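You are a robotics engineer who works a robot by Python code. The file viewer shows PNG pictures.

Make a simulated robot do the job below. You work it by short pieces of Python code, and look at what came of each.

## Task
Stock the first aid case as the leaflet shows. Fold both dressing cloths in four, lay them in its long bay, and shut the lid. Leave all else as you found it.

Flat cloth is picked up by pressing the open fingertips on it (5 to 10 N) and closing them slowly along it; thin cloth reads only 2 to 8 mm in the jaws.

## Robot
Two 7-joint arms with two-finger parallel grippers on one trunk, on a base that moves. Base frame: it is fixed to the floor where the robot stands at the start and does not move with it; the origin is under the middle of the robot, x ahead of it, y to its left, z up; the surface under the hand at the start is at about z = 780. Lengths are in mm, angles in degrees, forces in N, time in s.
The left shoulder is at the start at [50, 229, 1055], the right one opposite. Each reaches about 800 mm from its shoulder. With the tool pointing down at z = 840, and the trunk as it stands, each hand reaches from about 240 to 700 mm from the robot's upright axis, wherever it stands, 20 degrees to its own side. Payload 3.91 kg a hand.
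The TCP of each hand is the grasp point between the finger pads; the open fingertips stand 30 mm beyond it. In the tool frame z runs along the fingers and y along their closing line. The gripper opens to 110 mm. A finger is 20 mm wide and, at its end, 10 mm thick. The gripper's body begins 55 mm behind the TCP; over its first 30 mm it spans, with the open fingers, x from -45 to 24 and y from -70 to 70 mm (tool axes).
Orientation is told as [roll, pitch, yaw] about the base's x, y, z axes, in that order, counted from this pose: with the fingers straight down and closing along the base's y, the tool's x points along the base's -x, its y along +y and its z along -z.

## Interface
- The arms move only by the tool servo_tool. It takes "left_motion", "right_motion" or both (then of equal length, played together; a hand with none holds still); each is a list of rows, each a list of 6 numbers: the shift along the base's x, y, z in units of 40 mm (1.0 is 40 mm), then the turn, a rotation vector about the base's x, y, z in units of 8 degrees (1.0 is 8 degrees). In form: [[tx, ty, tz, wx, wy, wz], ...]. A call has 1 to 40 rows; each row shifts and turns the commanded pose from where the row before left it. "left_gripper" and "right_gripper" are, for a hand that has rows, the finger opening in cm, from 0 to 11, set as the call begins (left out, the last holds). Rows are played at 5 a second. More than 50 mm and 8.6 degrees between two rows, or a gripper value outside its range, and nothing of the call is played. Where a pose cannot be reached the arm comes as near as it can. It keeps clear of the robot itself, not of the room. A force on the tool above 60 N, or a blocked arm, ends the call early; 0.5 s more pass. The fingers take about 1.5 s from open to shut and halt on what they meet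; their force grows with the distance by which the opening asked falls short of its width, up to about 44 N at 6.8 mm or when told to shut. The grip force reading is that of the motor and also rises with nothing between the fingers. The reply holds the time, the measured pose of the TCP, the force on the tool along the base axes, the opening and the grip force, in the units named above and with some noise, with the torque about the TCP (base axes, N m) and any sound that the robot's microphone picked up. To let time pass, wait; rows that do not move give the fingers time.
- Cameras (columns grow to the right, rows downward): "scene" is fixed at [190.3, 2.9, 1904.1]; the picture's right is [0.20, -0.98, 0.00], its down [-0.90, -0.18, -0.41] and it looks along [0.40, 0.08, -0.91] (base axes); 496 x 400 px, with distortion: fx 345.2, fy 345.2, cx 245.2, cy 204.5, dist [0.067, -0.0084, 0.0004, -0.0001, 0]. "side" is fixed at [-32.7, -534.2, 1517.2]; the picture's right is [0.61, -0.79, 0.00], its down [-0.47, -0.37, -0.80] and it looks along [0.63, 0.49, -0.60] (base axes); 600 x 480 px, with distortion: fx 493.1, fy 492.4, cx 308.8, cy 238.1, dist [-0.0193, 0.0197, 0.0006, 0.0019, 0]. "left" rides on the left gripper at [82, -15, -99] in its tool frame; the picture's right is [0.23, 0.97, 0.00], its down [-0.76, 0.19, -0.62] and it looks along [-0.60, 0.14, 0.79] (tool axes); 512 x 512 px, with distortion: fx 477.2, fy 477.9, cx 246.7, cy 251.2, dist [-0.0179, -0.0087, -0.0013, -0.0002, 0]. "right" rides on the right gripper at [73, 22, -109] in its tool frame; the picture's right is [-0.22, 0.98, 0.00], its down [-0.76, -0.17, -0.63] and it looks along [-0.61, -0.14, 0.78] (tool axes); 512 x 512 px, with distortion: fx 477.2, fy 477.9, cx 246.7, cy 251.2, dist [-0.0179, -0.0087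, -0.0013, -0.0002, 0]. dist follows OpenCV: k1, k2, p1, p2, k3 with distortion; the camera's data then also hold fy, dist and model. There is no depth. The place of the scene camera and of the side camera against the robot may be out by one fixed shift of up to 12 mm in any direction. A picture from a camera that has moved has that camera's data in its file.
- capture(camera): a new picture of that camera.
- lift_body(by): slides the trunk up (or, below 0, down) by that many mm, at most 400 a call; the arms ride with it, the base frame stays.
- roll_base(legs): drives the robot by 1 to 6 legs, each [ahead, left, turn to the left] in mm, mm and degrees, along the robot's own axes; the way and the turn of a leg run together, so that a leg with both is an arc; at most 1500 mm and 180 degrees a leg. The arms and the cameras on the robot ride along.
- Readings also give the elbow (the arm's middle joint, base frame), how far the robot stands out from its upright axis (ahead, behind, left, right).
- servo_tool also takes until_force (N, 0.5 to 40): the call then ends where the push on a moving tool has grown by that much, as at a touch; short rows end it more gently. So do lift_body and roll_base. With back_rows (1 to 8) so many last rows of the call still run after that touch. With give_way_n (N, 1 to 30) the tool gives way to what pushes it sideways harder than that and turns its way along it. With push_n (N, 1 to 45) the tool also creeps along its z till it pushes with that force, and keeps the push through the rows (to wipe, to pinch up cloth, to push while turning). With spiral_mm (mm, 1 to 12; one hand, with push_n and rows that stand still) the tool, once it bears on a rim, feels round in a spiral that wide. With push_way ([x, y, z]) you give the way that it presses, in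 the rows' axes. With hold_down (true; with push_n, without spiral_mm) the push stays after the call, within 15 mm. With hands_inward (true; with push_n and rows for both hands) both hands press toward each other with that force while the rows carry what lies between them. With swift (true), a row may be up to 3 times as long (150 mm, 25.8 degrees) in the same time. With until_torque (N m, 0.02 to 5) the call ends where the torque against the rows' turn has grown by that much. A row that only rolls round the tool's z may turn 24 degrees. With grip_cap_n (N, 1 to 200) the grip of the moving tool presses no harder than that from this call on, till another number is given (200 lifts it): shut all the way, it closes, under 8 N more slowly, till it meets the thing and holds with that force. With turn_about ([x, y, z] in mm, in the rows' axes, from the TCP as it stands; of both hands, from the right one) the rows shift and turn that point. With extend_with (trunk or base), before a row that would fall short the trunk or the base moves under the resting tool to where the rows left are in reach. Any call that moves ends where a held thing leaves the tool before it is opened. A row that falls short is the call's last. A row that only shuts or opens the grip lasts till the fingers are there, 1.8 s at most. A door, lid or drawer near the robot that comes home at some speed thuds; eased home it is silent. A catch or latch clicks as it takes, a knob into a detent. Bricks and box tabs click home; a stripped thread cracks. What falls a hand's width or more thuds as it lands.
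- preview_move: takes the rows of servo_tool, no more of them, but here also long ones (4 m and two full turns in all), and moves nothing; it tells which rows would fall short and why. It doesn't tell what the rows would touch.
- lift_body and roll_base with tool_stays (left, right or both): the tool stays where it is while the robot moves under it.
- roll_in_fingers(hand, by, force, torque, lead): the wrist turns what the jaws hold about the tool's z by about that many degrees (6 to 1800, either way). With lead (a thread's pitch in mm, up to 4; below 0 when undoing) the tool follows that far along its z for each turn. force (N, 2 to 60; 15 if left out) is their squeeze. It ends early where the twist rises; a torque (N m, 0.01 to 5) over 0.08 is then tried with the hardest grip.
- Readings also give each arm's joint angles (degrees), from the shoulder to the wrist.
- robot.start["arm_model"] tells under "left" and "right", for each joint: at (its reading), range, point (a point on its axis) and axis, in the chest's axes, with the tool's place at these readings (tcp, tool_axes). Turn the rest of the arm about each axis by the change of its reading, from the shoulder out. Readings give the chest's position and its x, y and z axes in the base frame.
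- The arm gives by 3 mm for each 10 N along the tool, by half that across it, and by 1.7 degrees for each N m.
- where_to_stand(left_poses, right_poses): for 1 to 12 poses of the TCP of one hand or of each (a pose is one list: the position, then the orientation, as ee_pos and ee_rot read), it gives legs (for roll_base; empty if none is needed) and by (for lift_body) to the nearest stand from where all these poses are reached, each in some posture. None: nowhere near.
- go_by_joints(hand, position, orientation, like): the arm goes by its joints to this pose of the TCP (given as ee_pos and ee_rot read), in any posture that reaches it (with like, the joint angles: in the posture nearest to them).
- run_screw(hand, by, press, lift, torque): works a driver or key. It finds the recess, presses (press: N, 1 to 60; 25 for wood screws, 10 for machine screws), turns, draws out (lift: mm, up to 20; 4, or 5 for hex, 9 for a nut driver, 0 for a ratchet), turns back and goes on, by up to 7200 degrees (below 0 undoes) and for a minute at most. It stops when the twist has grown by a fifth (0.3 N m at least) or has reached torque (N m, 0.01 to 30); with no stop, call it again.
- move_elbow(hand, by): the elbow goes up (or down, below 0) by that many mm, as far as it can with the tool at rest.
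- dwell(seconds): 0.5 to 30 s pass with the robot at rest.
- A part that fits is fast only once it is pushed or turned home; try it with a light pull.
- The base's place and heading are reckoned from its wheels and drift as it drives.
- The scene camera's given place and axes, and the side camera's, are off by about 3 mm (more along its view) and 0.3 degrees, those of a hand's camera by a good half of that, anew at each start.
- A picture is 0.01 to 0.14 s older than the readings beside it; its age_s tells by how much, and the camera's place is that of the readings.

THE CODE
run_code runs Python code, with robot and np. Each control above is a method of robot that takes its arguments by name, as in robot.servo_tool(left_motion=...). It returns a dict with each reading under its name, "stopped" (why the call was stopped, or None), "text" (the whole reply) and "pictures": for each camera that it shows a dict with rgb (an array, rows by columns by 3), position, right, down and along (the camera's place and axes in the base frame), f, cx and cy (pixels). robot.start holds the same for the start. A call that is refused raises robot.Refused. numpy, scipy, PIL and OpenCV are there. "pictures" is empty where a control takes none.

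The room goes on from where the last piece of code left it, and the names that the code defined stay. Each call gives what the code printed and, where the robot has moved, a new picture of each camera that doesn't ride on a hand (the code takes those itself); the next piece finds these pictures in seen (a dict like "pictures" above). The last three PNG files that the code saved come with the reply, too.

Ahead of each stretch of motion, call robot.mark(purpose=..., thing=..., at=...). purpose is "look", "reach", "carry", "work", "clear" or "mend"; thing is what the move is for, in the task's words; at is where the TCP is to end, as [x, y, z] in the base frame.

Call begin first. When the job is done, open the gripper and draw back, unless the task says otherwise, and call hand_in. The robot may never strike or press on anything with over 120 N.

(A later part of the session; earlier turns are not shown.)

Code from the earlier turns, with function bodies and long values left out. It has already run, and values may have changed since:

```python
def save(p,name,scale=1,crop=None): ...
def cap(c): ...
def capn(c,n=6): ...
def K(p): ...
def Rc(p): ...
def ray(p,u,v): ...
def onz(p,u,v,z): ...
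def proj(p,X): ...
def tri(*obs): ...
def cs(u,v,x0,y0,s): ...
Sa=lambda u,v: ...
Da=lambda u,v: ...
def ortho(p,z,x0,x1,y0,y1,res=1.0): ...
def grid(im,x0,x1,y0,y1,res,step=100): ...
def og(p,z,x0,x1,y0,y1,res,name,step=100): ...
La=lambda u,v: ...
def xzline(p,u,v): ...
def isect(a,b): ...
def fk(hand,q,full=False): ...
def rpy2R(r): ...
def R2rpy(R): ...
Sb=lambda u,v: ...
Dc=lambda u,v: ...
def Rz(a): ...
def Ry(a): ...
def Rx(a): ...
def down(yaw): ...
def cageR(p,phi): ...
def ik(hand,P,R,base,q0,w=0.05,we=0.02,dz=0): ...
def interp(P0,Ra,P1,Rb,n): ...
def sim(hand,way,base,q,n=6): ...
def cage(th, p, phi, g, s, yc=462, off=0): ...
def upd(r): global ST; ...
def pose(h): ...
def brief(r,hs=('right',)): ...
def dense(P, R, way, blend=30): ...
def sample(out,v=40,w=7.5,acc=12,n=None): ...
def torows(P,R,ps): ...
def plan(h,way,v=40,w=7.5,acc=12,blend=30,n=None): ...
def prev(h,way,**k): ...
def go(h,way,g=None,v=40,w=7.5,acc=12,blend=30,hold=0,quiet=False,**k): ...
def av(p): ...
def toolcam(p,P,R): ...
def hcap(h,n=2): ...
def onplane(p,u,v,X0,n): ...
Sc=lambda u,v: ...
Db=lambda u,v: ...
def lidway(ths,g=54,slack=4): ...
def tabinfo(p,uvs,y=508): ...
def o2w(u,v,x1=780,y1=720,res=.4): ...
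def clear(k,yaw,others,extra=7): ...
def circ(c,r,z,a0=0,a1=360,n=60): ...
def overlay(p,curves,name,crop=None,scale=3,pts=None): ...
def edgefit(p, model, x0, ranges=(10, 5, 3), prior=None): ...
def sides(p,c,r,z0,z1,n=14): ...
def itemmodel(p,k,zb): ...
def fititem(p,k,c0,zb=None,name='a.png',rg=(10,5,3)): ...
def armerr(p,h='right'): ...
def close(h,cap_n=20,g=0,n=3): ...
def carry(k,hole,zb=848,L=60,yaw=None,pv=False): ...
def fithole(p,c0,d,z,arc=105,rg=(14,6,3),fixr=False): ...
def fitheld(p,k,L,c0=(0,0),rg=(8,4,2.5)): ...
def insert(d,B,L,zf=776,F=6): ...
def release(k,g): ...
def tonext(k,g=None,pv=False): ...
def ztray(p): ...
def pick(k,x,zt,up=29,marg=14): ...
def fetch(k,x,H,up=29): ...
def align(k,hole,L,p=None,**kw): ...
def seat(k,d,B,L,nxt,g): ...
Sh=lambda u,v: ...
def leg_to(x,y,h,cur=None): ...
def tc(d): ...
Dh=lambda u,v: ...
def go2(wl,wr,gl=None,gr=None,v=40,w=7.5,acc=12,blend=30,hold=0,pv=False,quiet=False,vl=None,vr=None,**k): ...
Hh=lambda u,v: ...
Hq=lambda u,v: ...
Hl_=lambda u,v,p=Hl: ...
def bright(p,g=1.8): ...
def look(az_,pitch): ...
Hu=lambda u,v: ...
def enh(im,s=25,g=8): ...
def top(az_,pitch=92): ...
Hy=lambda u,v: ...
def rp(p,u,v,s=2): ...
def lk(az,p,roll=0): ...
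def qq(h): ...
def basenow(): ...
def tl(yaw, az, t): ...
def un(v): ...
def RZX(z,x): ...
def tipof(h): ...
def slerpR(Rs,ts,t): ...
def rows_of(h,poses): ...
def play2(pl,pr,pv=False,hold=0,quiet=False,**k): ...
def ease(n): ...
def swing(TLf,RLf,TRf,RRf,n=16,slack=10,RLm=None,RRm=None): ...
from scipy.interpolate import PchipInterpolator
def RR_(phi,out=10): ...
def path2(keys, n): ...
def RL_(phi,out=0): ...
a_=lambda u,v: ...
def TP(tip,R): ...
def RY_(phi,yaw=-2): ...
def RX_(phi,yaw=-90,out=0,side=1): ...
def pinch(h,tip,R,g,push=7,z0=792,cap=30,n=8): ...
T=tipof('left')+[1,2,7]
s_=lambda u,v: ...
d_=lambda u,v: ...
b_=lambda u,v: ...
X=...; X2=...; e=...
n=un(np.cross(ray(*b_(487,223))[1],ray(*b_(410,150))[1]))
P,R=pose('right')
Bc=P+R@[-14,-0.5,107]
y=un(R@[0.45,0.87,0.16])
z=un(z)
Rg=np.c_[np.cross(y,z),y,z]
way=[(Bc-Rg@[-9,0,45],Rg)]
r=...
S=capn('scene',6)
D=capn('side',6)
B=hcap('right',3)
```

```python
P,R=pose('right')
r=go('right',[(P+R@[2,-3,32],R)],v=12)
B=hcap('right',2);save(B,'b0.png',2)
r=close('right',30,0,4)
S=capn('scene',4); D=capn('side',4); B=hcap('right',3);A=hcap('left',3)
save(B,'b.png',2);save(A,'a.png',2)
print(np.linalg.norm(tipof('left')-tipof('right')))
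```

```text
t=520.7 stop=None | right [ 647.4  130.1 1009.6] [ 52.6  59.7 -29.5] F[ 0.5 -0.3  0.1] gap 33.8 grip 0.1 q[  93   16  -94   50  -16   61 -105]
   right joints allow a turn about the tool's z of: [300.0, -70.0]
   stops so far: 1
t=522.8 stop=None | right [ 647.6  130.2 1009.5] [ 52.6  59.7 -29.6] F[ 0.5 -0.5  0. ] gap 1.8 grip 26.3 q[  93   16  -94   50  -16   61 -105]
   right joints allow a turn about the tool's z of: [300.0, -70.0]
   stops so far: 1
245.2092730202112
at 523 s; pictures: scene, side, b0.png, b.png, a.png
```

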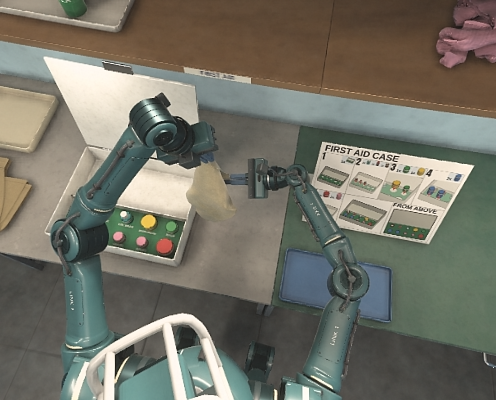

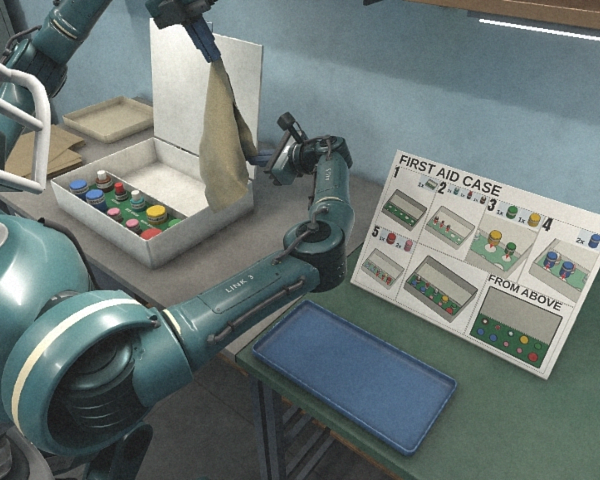

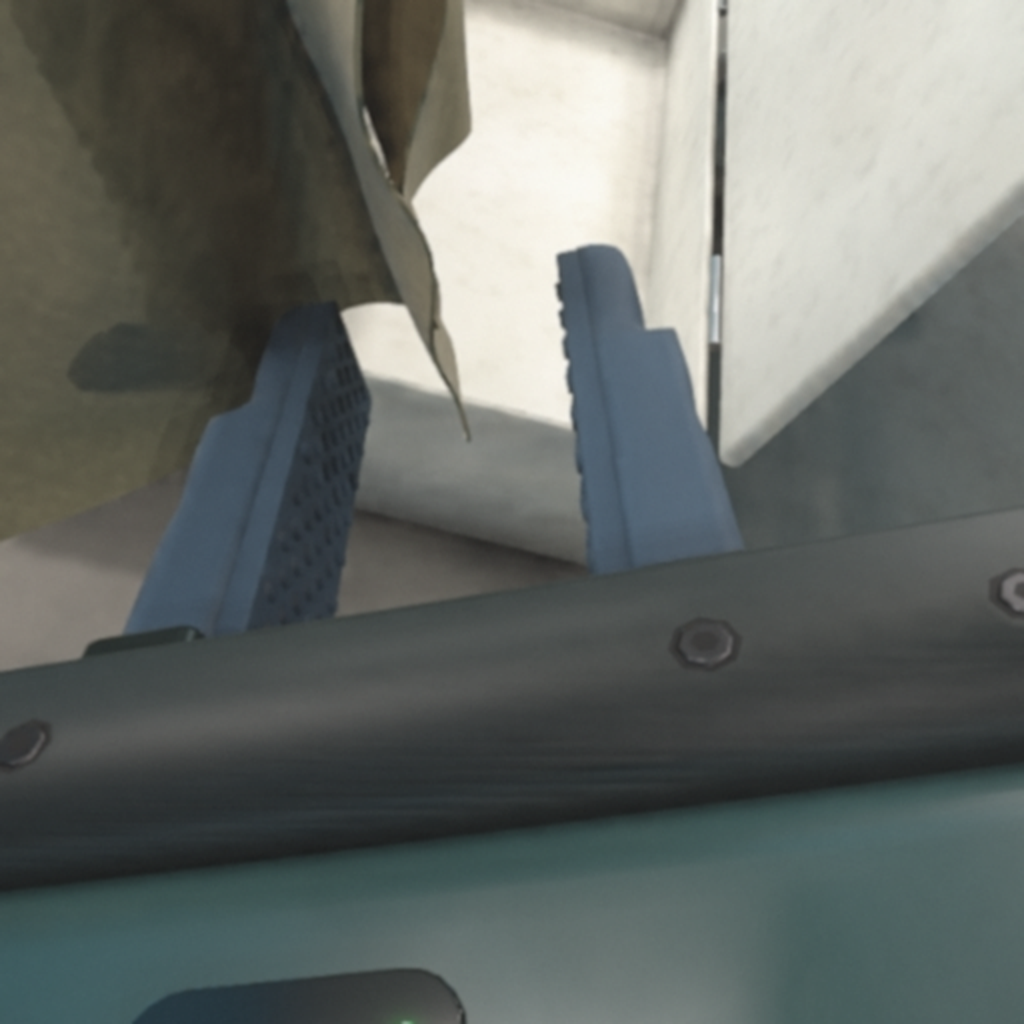

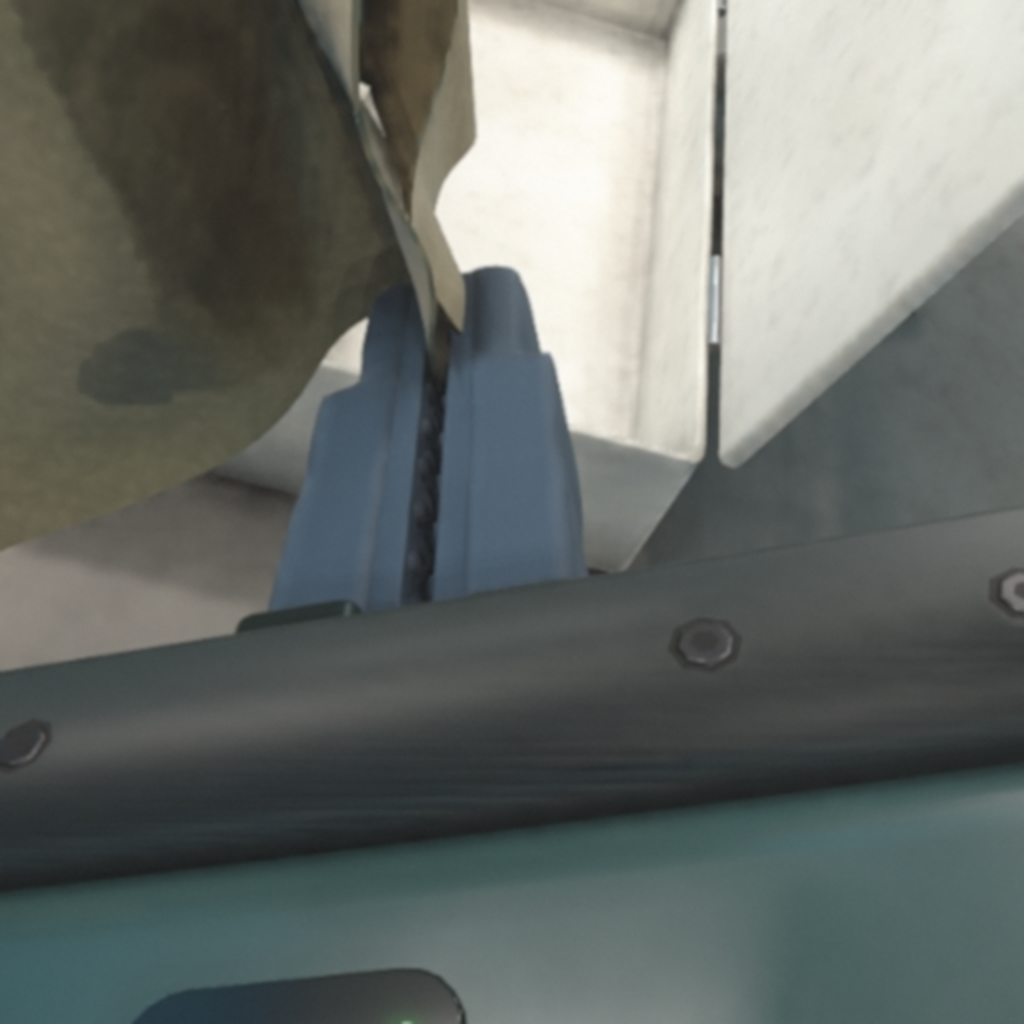

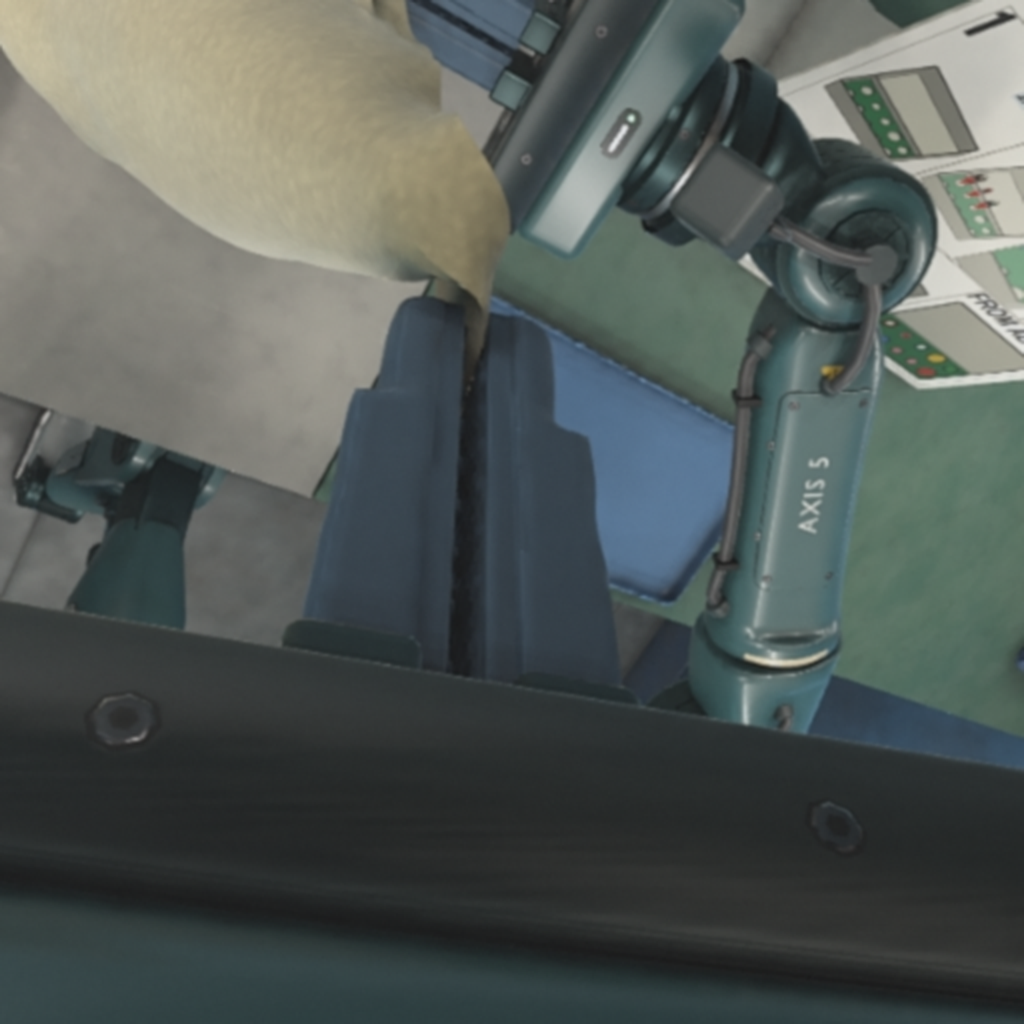

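```python
pl,pr=swing([450,188,1085],tl(-232,-90,6),[450,-42,1085],RR_(0),n=20,slack=25)
r=play2(pl,pr,pv=True)
robot.mark(purpose='work',thing='yellow dressing cloth',at=[float(x) for x in pl[-1][0]])
if 'every row' in r['text']:
    r=play2(pl,pr,hold=4)
S=capn('scene',6); D=capn('side',4); B=hcap('right',2); A=hcap('left',2)
save(S,'s.png',9,(170,185,300,305)); save(D,'d.png',4,(100,80,350,350)); save(np.hstack([A['rgb'],B['rgb']]),'b.png',1.5)
```

```text
20 [17.9  4.6] every row is in reach
t=527.7 stop=None | left [ 449.8  189.9 1115.4] [  3.9   5.2 127.9] F[ 3.7 -6.1  1.9] gap 1.9 grip 26.5 q[ 116   31  -76   94  118 -108 -160] | right [ 448.8  -46.6 1114.2] [ -0.1  10.  -90.2] F[ 0.1  3.5 -0.7] gap 1.8 grip 26.9 q[ 148   34 -121   97  -38   85  -39]
   left joints allow a turn about the tool's z of: [10.0, -360.0]
   right joints allow a turn about the tool's z of: [230.0, -150.0]
   stops so far: 1
at 529 s; pictures: scene, side, s.png, d.png, b.png
```

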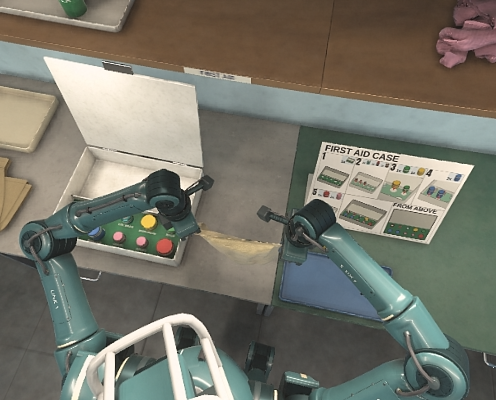

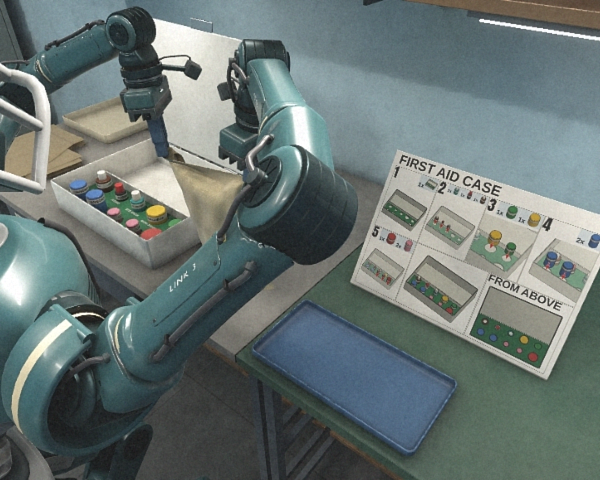

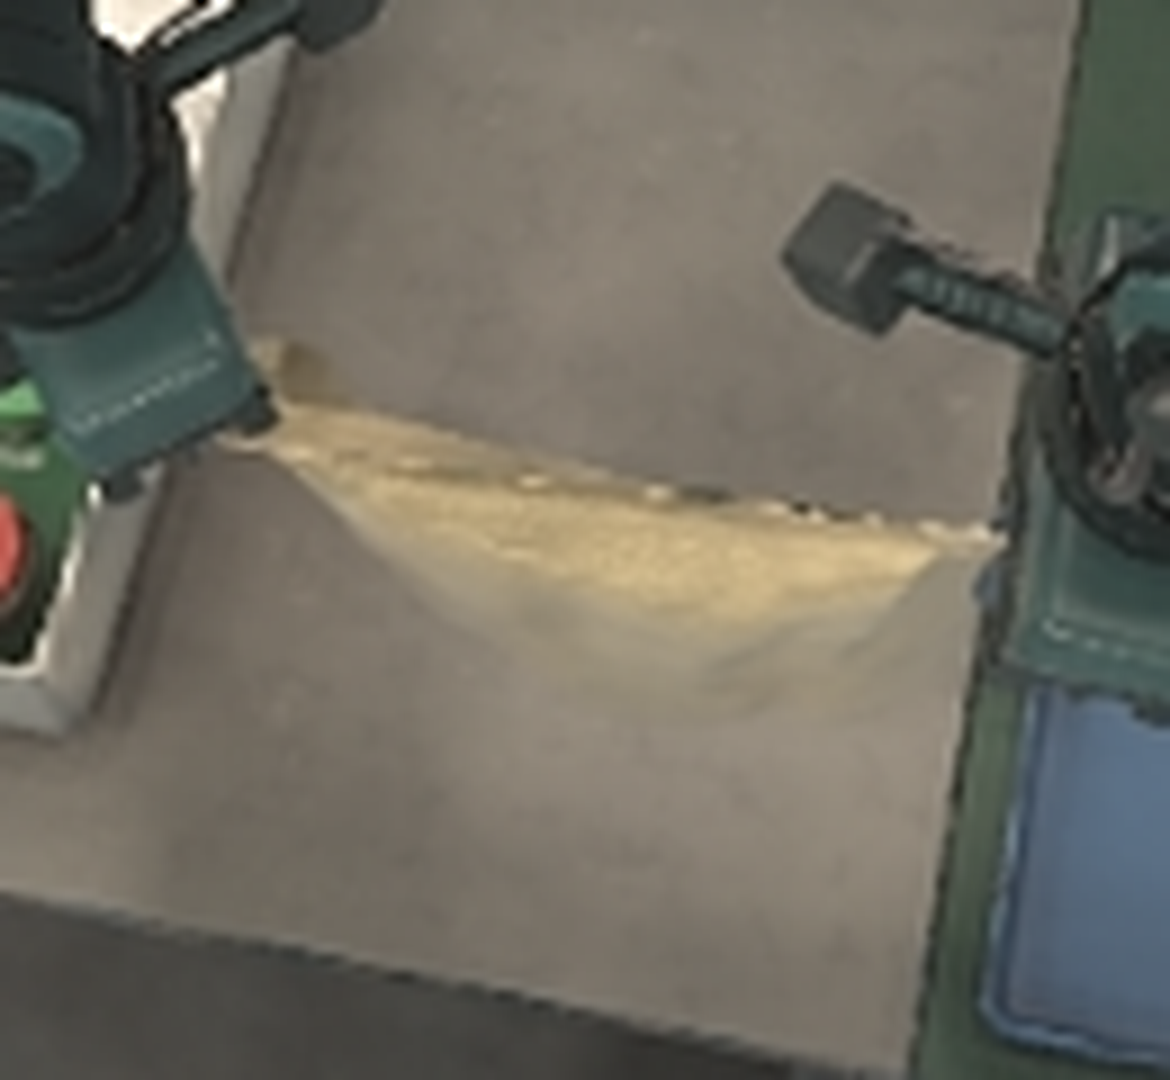

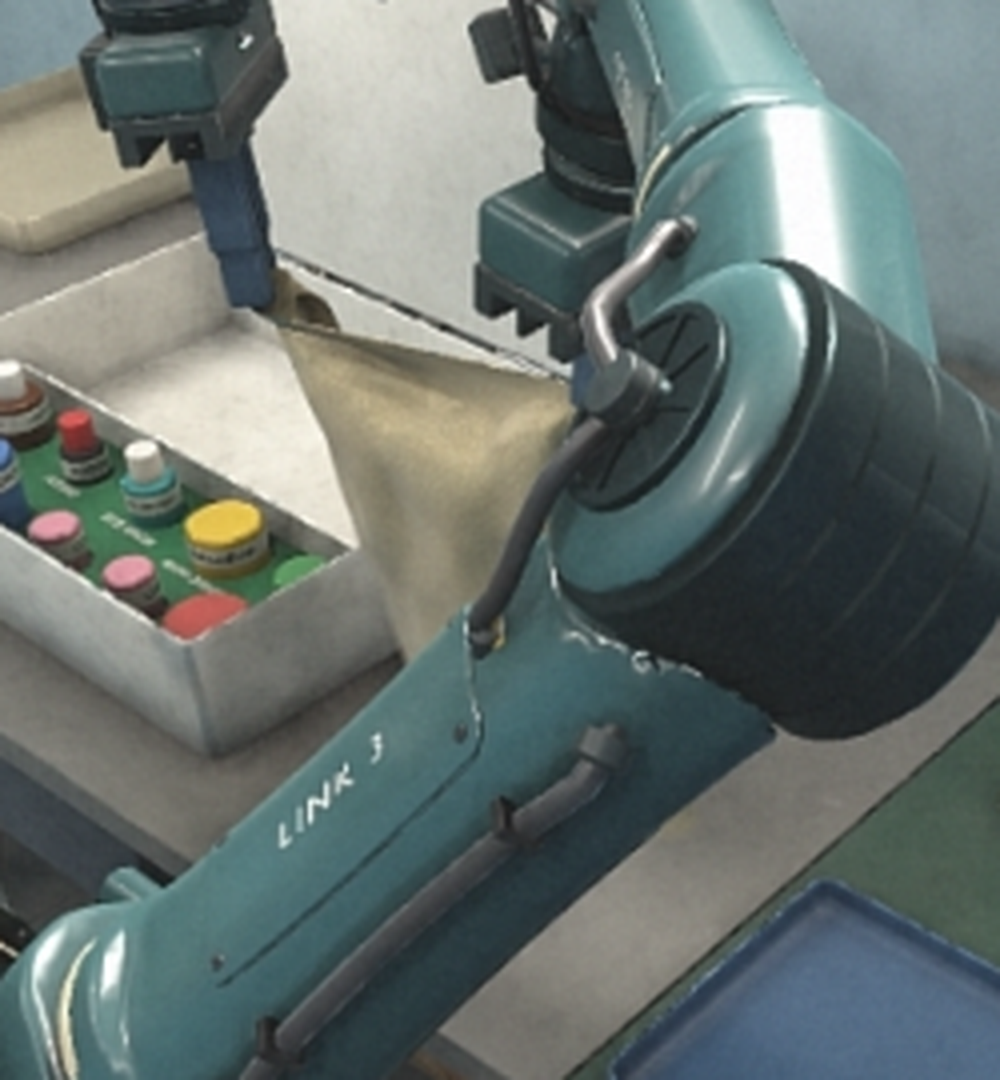

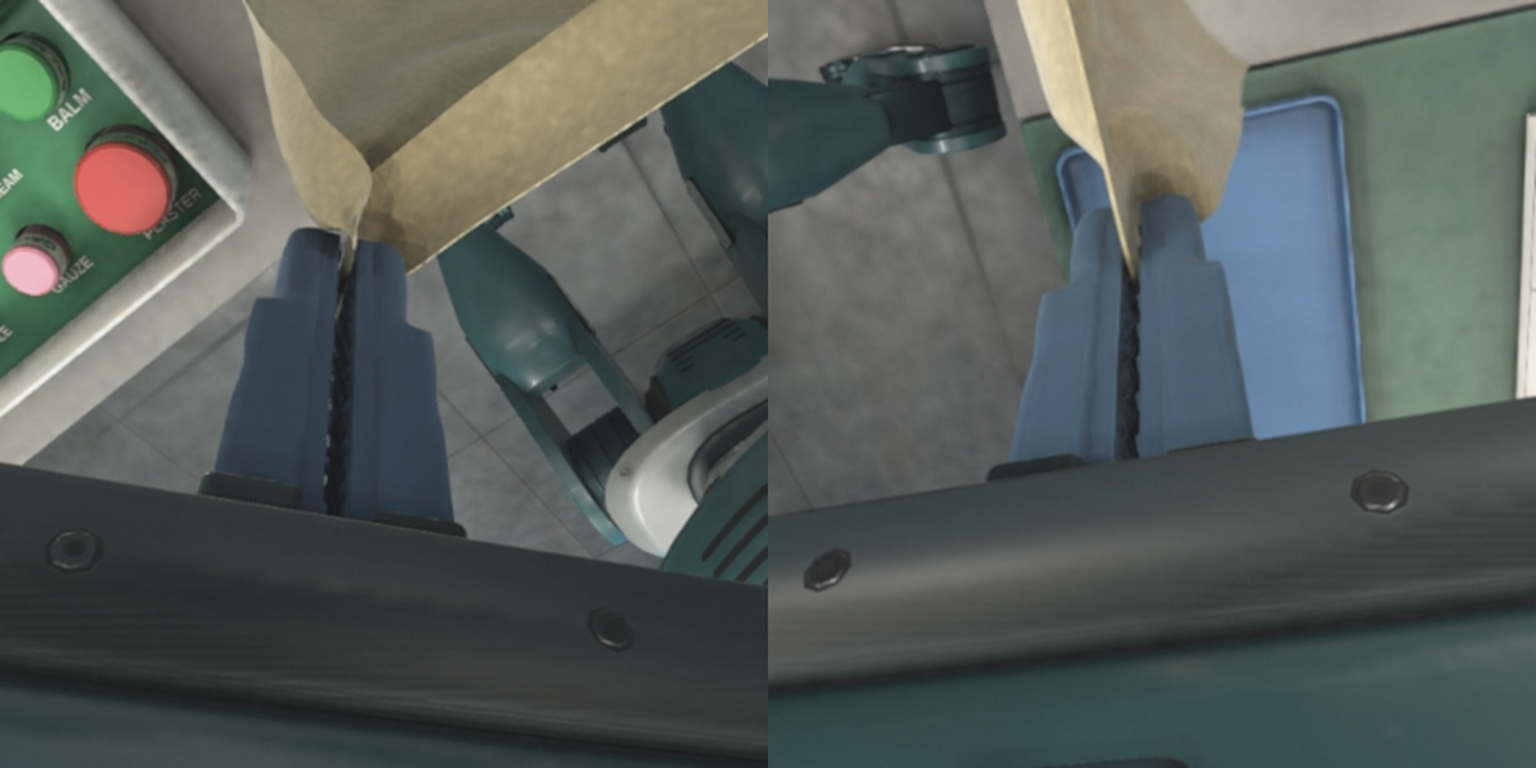

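```python
TL=tipof('left');TR=tipof('right')
n=30;pl=[];pr=[]
for t in ease(n):
    t=min(t,1);Rl=Ry(-35*t)@tl(-232+232*t,-90,6*(1-t));tp=TL+(np.array([420,181,1068])-TL)*t-[0,8*np.sin(np.pi*t),0]
    pl.append(TP(tp,Rl));pr.append(TP(TR+(np.array([420,-48,1068])-TR)*t,RR_(0)))
r=play2(pl,pr,pv=True)
```

```text
30 [2.3 9.7] every row is in reach
at 529 s; pictures: scene, side
```

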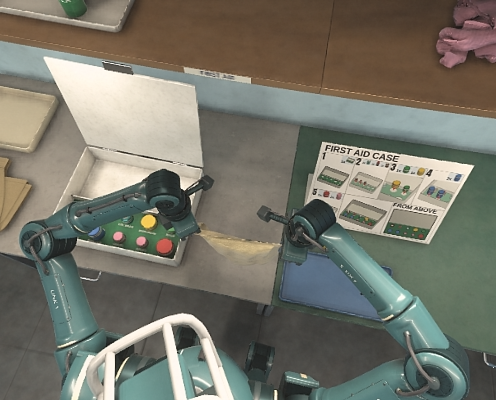

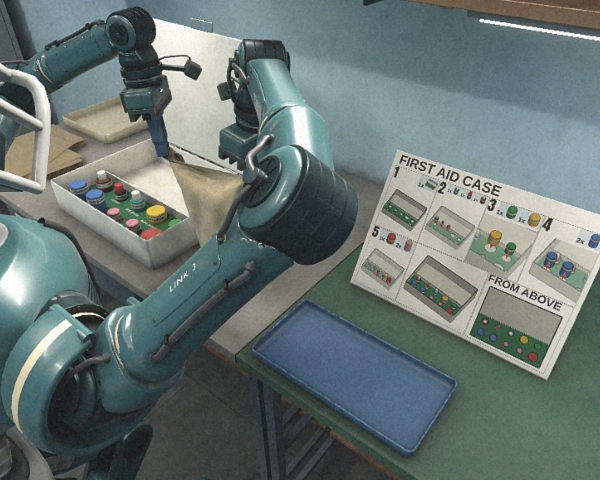

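```python
n=35;pl=[];pr=[]
for t in ease(n):
    t=min(t,1);Rl=Ry(-35*t)@tl(-232+232*t,-90,6*(1-t));tp=TL+(np.array([420,181,1068])-TL)*t-[0,8*np.sin(np.pi*t),0]
    pl.append(TP(tp,Rl));pr.append(TP(TR+(np.array([420,-48,1068])-TR)*t,RR_(0)))
r=play2(pl,pr,hold=4)
S=capn('scene',6); D=capn('side',4); B=hcap('right',2); A=hcap('left',2)
save(S,'s.png',9,(170,195,300,315)); save(D,'d.png',4,(100,80,350,350)); save(np.hstack([A['rgb'],B['rgb']]),'b.png',1.5)
```

```text
t=537.3 stop=None | left [ 402.8  182.1 1092.4] [ -0.4 -35.3   0. ] F[-3.3  1.2 -1.4] gap 1.9 grip 27.2 q[ 151   34 -107  128  106  -76   88] | right [ 421.5  -53.6 1097.3] [ -0.1   9.9 -89.8] F[ 0.3  0.  -0.2] gap 1.8 grip 26.5 q[ 147   40 -118  105  -41   84  -35]
   left joints allow a turn about the tool's z of: [260.0, -90.0]
   right joints allow a turn about the tool's z of: [220.0, -150.0]
   stops so far: 1
at 538 s; pictures: scene, side, s.png, d.png, b.png
```

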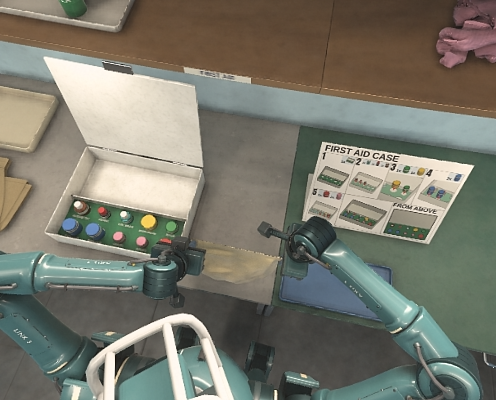

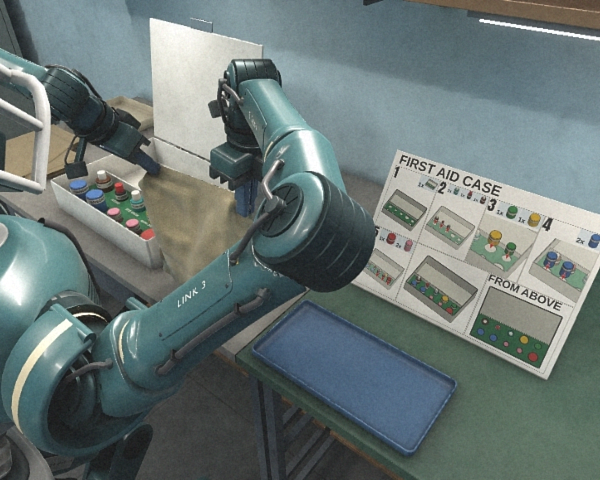

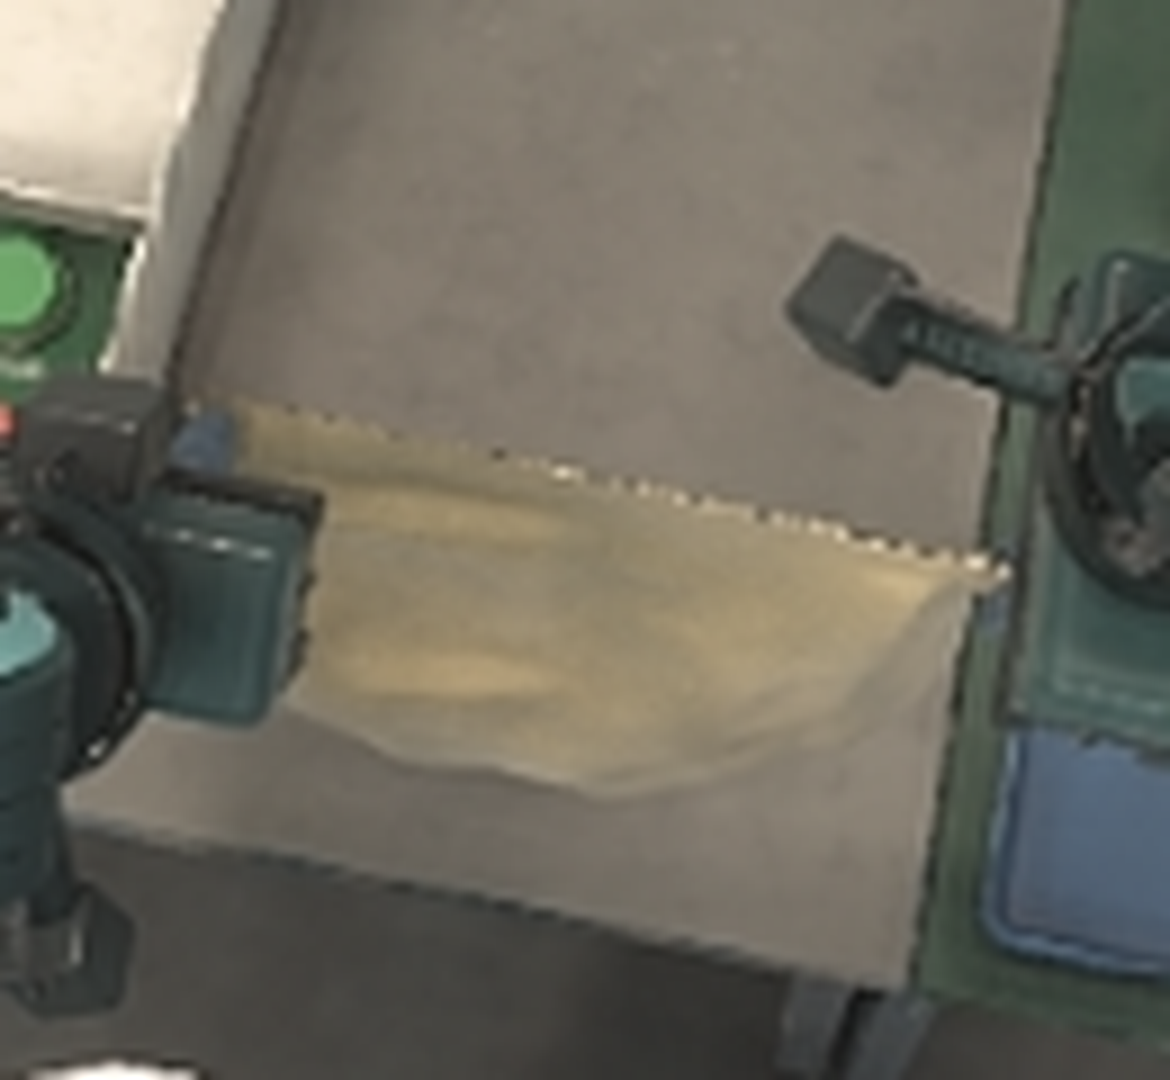

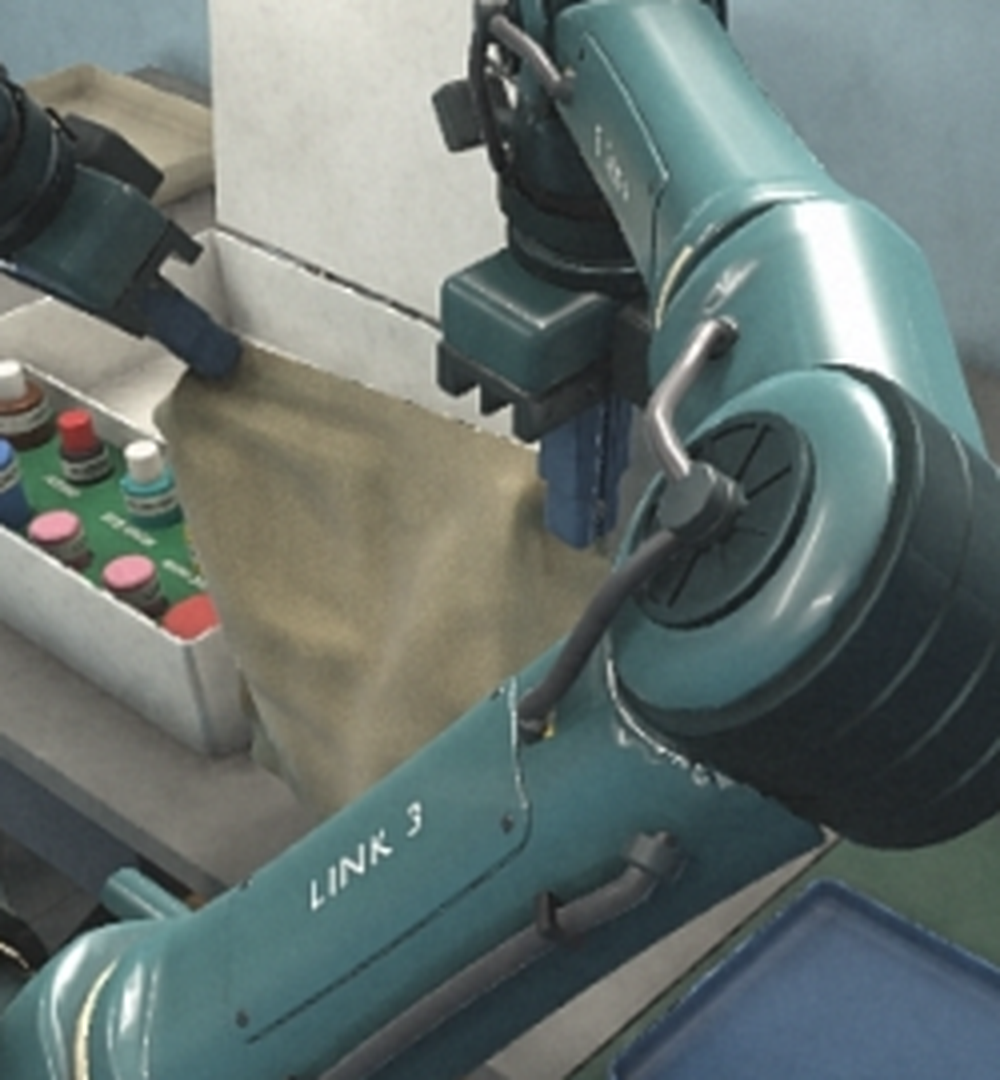

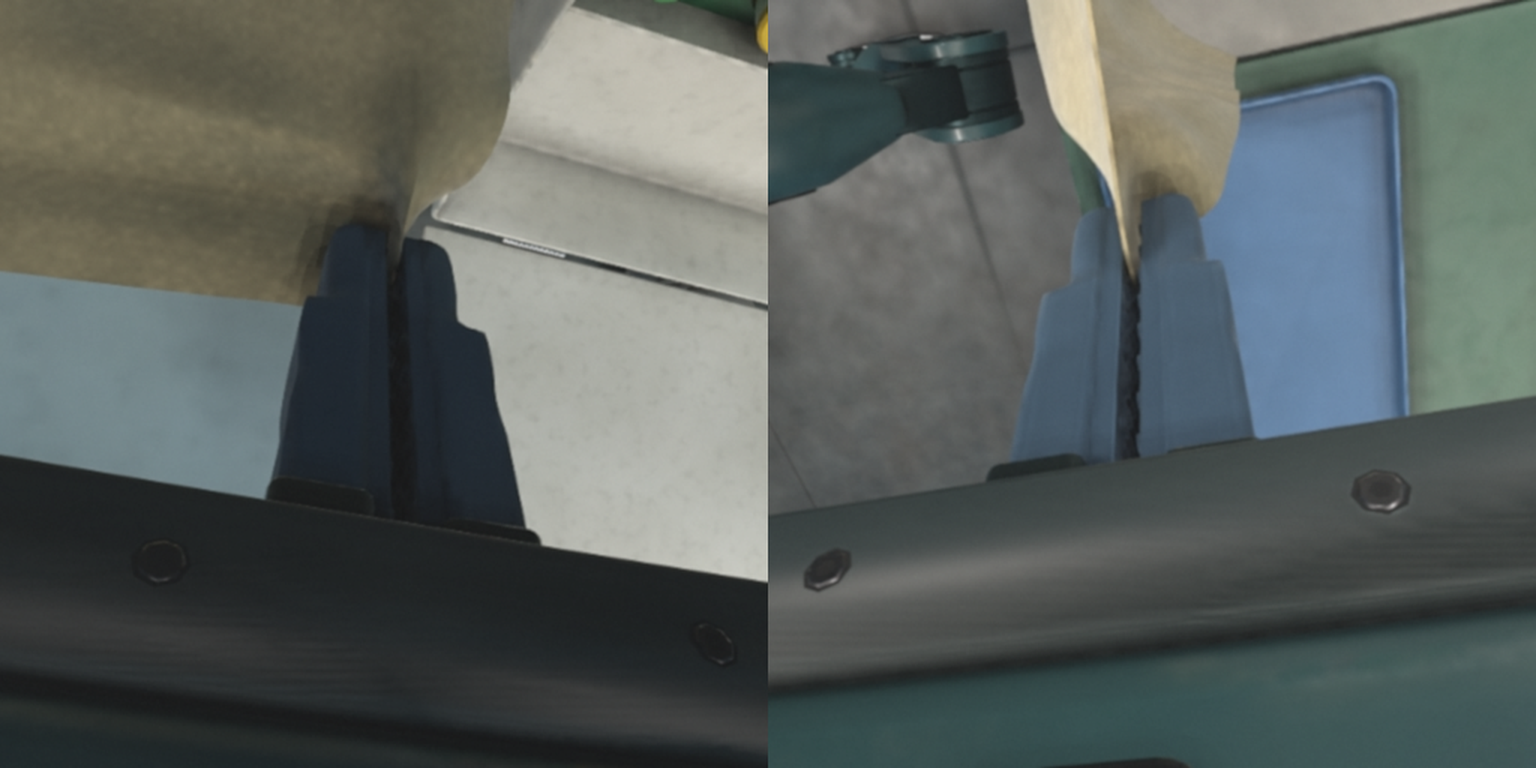

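```python
def pathg(keys,n):
    # keys: (tipL,RL,tipR,RR)
    TL,TR=tipof('left'),tipof('right');RL0,RR0=pose('left')[1],pose('right')[1]
    K=np.array([[*TL,*TR]]+[[*k[0],*k[2]] for k in keys],float)
    s=np.r_[0,np.cumsum(np.linalg.norm(np.diff(K[:,:3],axis=0),axis=1)+np.linalg.norm(np.diff(K[:,3:],axis=0),axis=1)+1e-3)];s/=s[-1]
    f=PchipInterpolator(s,K);Ls=[RL0]+[k[1] for k in keys];Rs=[RR0]+[k[3] for k in keys]
    pl=[];pr=[]
    for t in ease(n):
        t=min(t,1.);v=f(t);Rl=slerpR(Ls,s,t);Rr=slerpR(Rs,s,t)
        pl.append((v[:3]-30*Rl[:,2],Rl));pr.append((v[3:]-30*Rr[:,2],Rr))
    return pl,pr
pl,pr=pathg([([405,184,1066],look(0,35),[400,-46,1058],RR_(0,34))],6)
r=play2(pl,pr,pv=True)
if 'every row' in r['text']: r=play2(pl,pr,hold=4)
S=capn('scene',6); D=capn('side',4); B=hcap('right',2); A=hcap('left',2)
save(S,'s.png',9,(170,205,300,315)); save(D,'d.png',4,(100,110,350,380)); save(np.hstack([A['rgb'],B['rgb']]),'b.png',1.5)
```

```text
6 [5.6 4.9] every row is in reach
t=539.7 stop=None | left [ 387.3  182.7 1091. ] [ -0.5 -34.8  -0.1] F[-3.4 -3.8 -1. ] gap 1.9 grip 27.6 q[ 150   35 -103  130  107  -78   90] | right [ 399.4  -61.2 1081.9] [  0.3  34.1 -89.8] F[ 0.7  5.2 -0.6] gap 1.8 grip 26.3 q[ 143   59 -115  117  -38   70  -38]
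   left joints allow a turn about the tool's z of: [260.0, -90.0]
   right joints allow a turn about the tool's z of: [230.0, -140.0]
   stops so far: 1
at 540 s; pictures: scene, side, s.png, d.png, b.png
```

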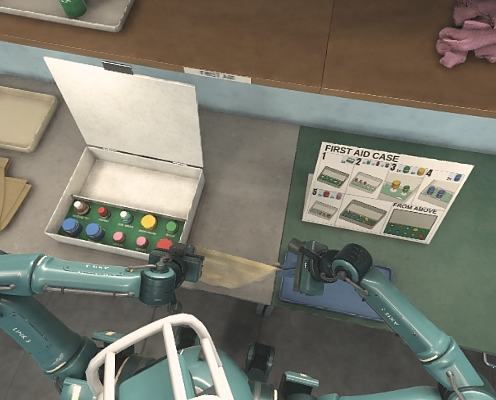

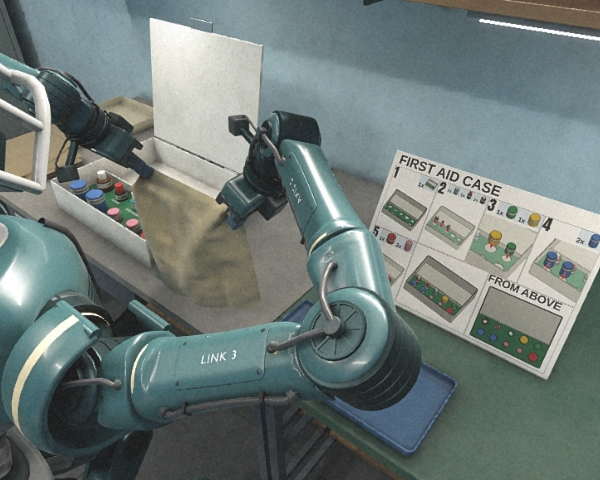

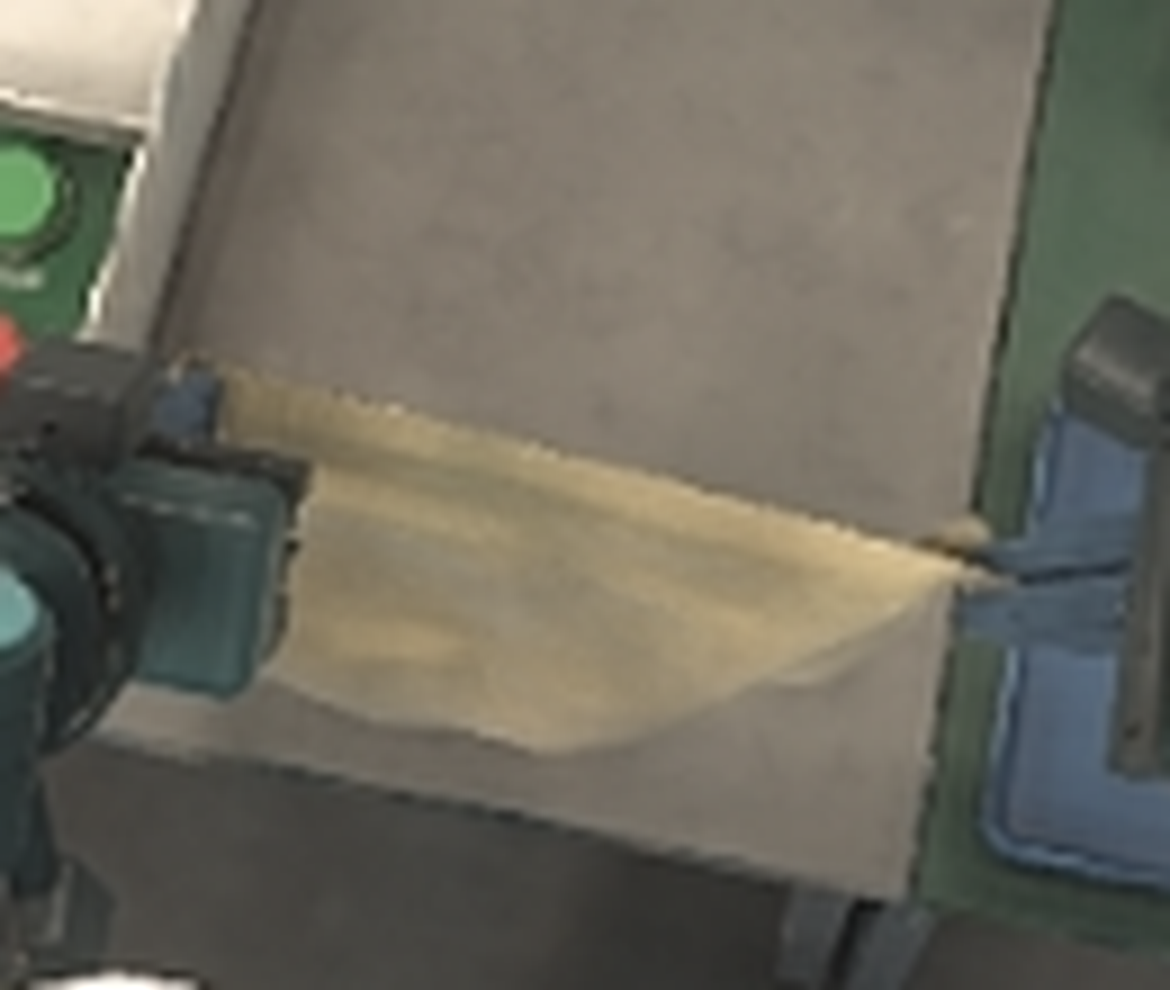

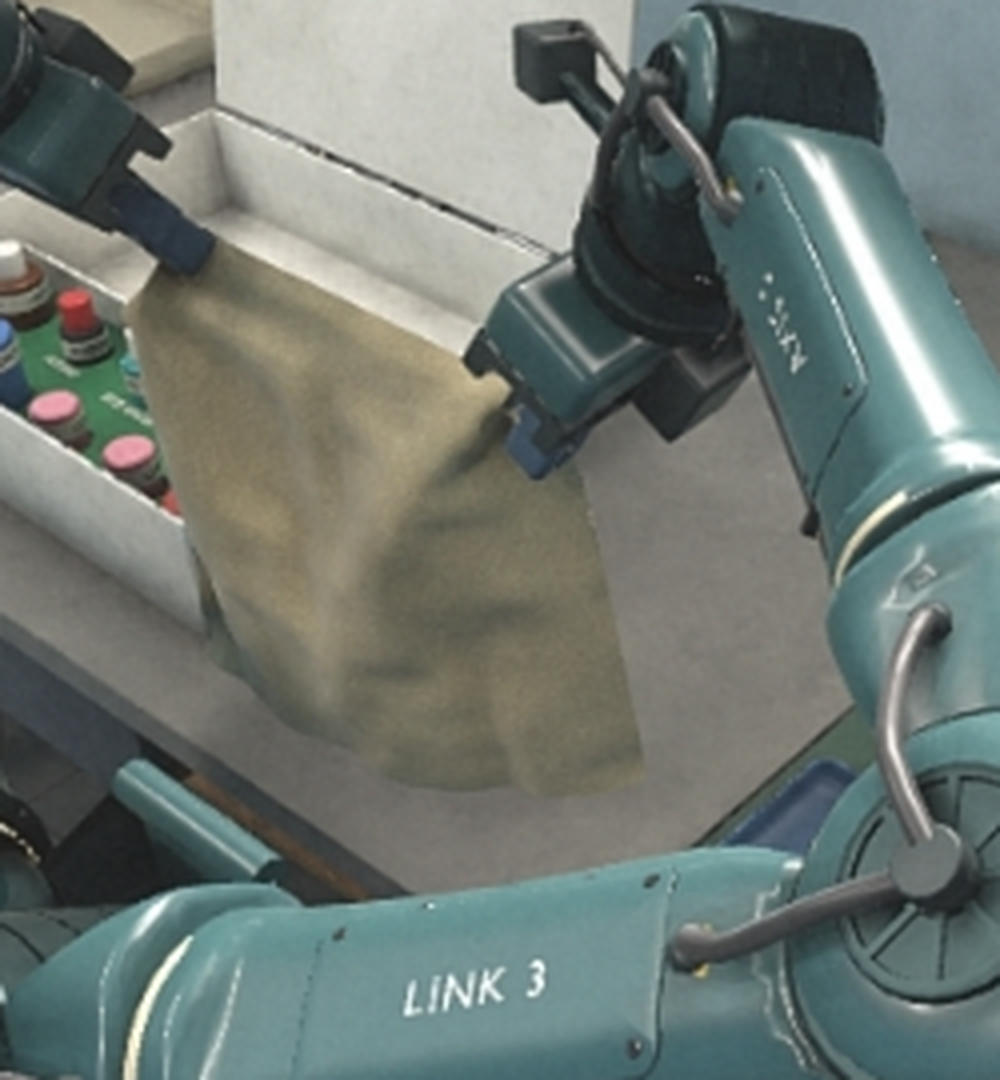

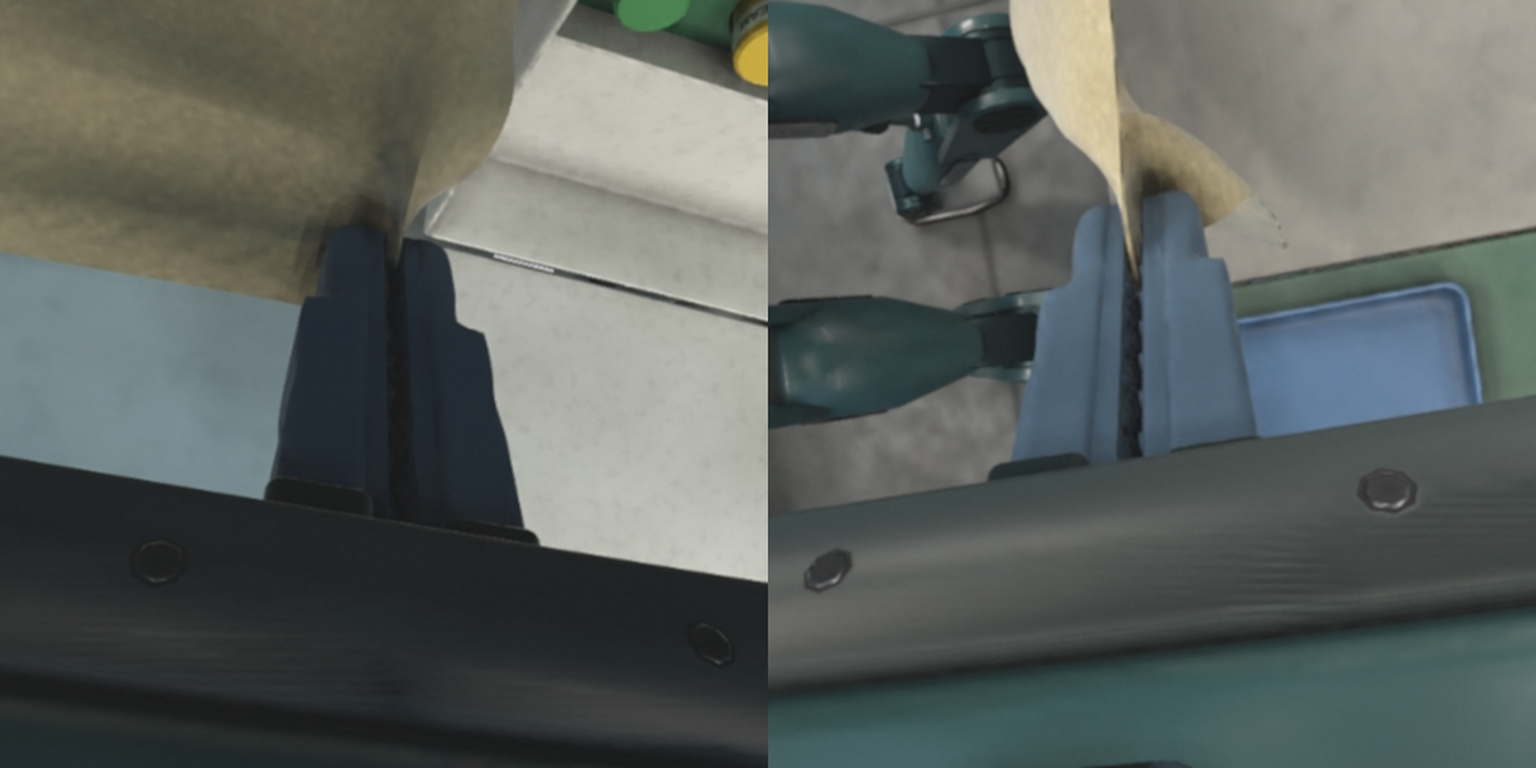

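```python
pl,pr=pathg([([400,182,1066],look(0,35),[395,-46,1060],RR_(0,2))],6)
r=play2(pl,pr,pv=True)
if 'every row' in r['text']: r=play2(pl,pr,hold=4)
S=capn('scene',6); D=capn('side',4); B=hcap('right',2); A=hcap('left',2)
save(S,'s.png',9,(170,205,300,315)); save(D,'d.png',4,(100,110,350,380)); save(B,'b.png',2)
```

```text
6 [3.5 6.5] every row is in reach
t=541.8 stop=None | left [ 383.8  183.8 1090.1] [  0.3 -35.2   0. ] F[-3.1  1.7 -1.4] gap 1.9 grip 26.3 q[ 150   35 -103  130  107  -79   91] | right [ 395.4  -48.5 1090.8] [ -0.1   1.7 -90.3] F[ 0.3  0.  -0.5] gap 1.8 grip 26.4 q[ 150   36 -118  110  -42   87  -29]
   left joints allow a turn about the tool's z of: [270.0, -80.0]
   right joints allow a turn about the tool's z of: [220.0, -160.0]
   stops so far: 1
at 542 s; pictures: scene, side, s.png, d.png, b.png
```

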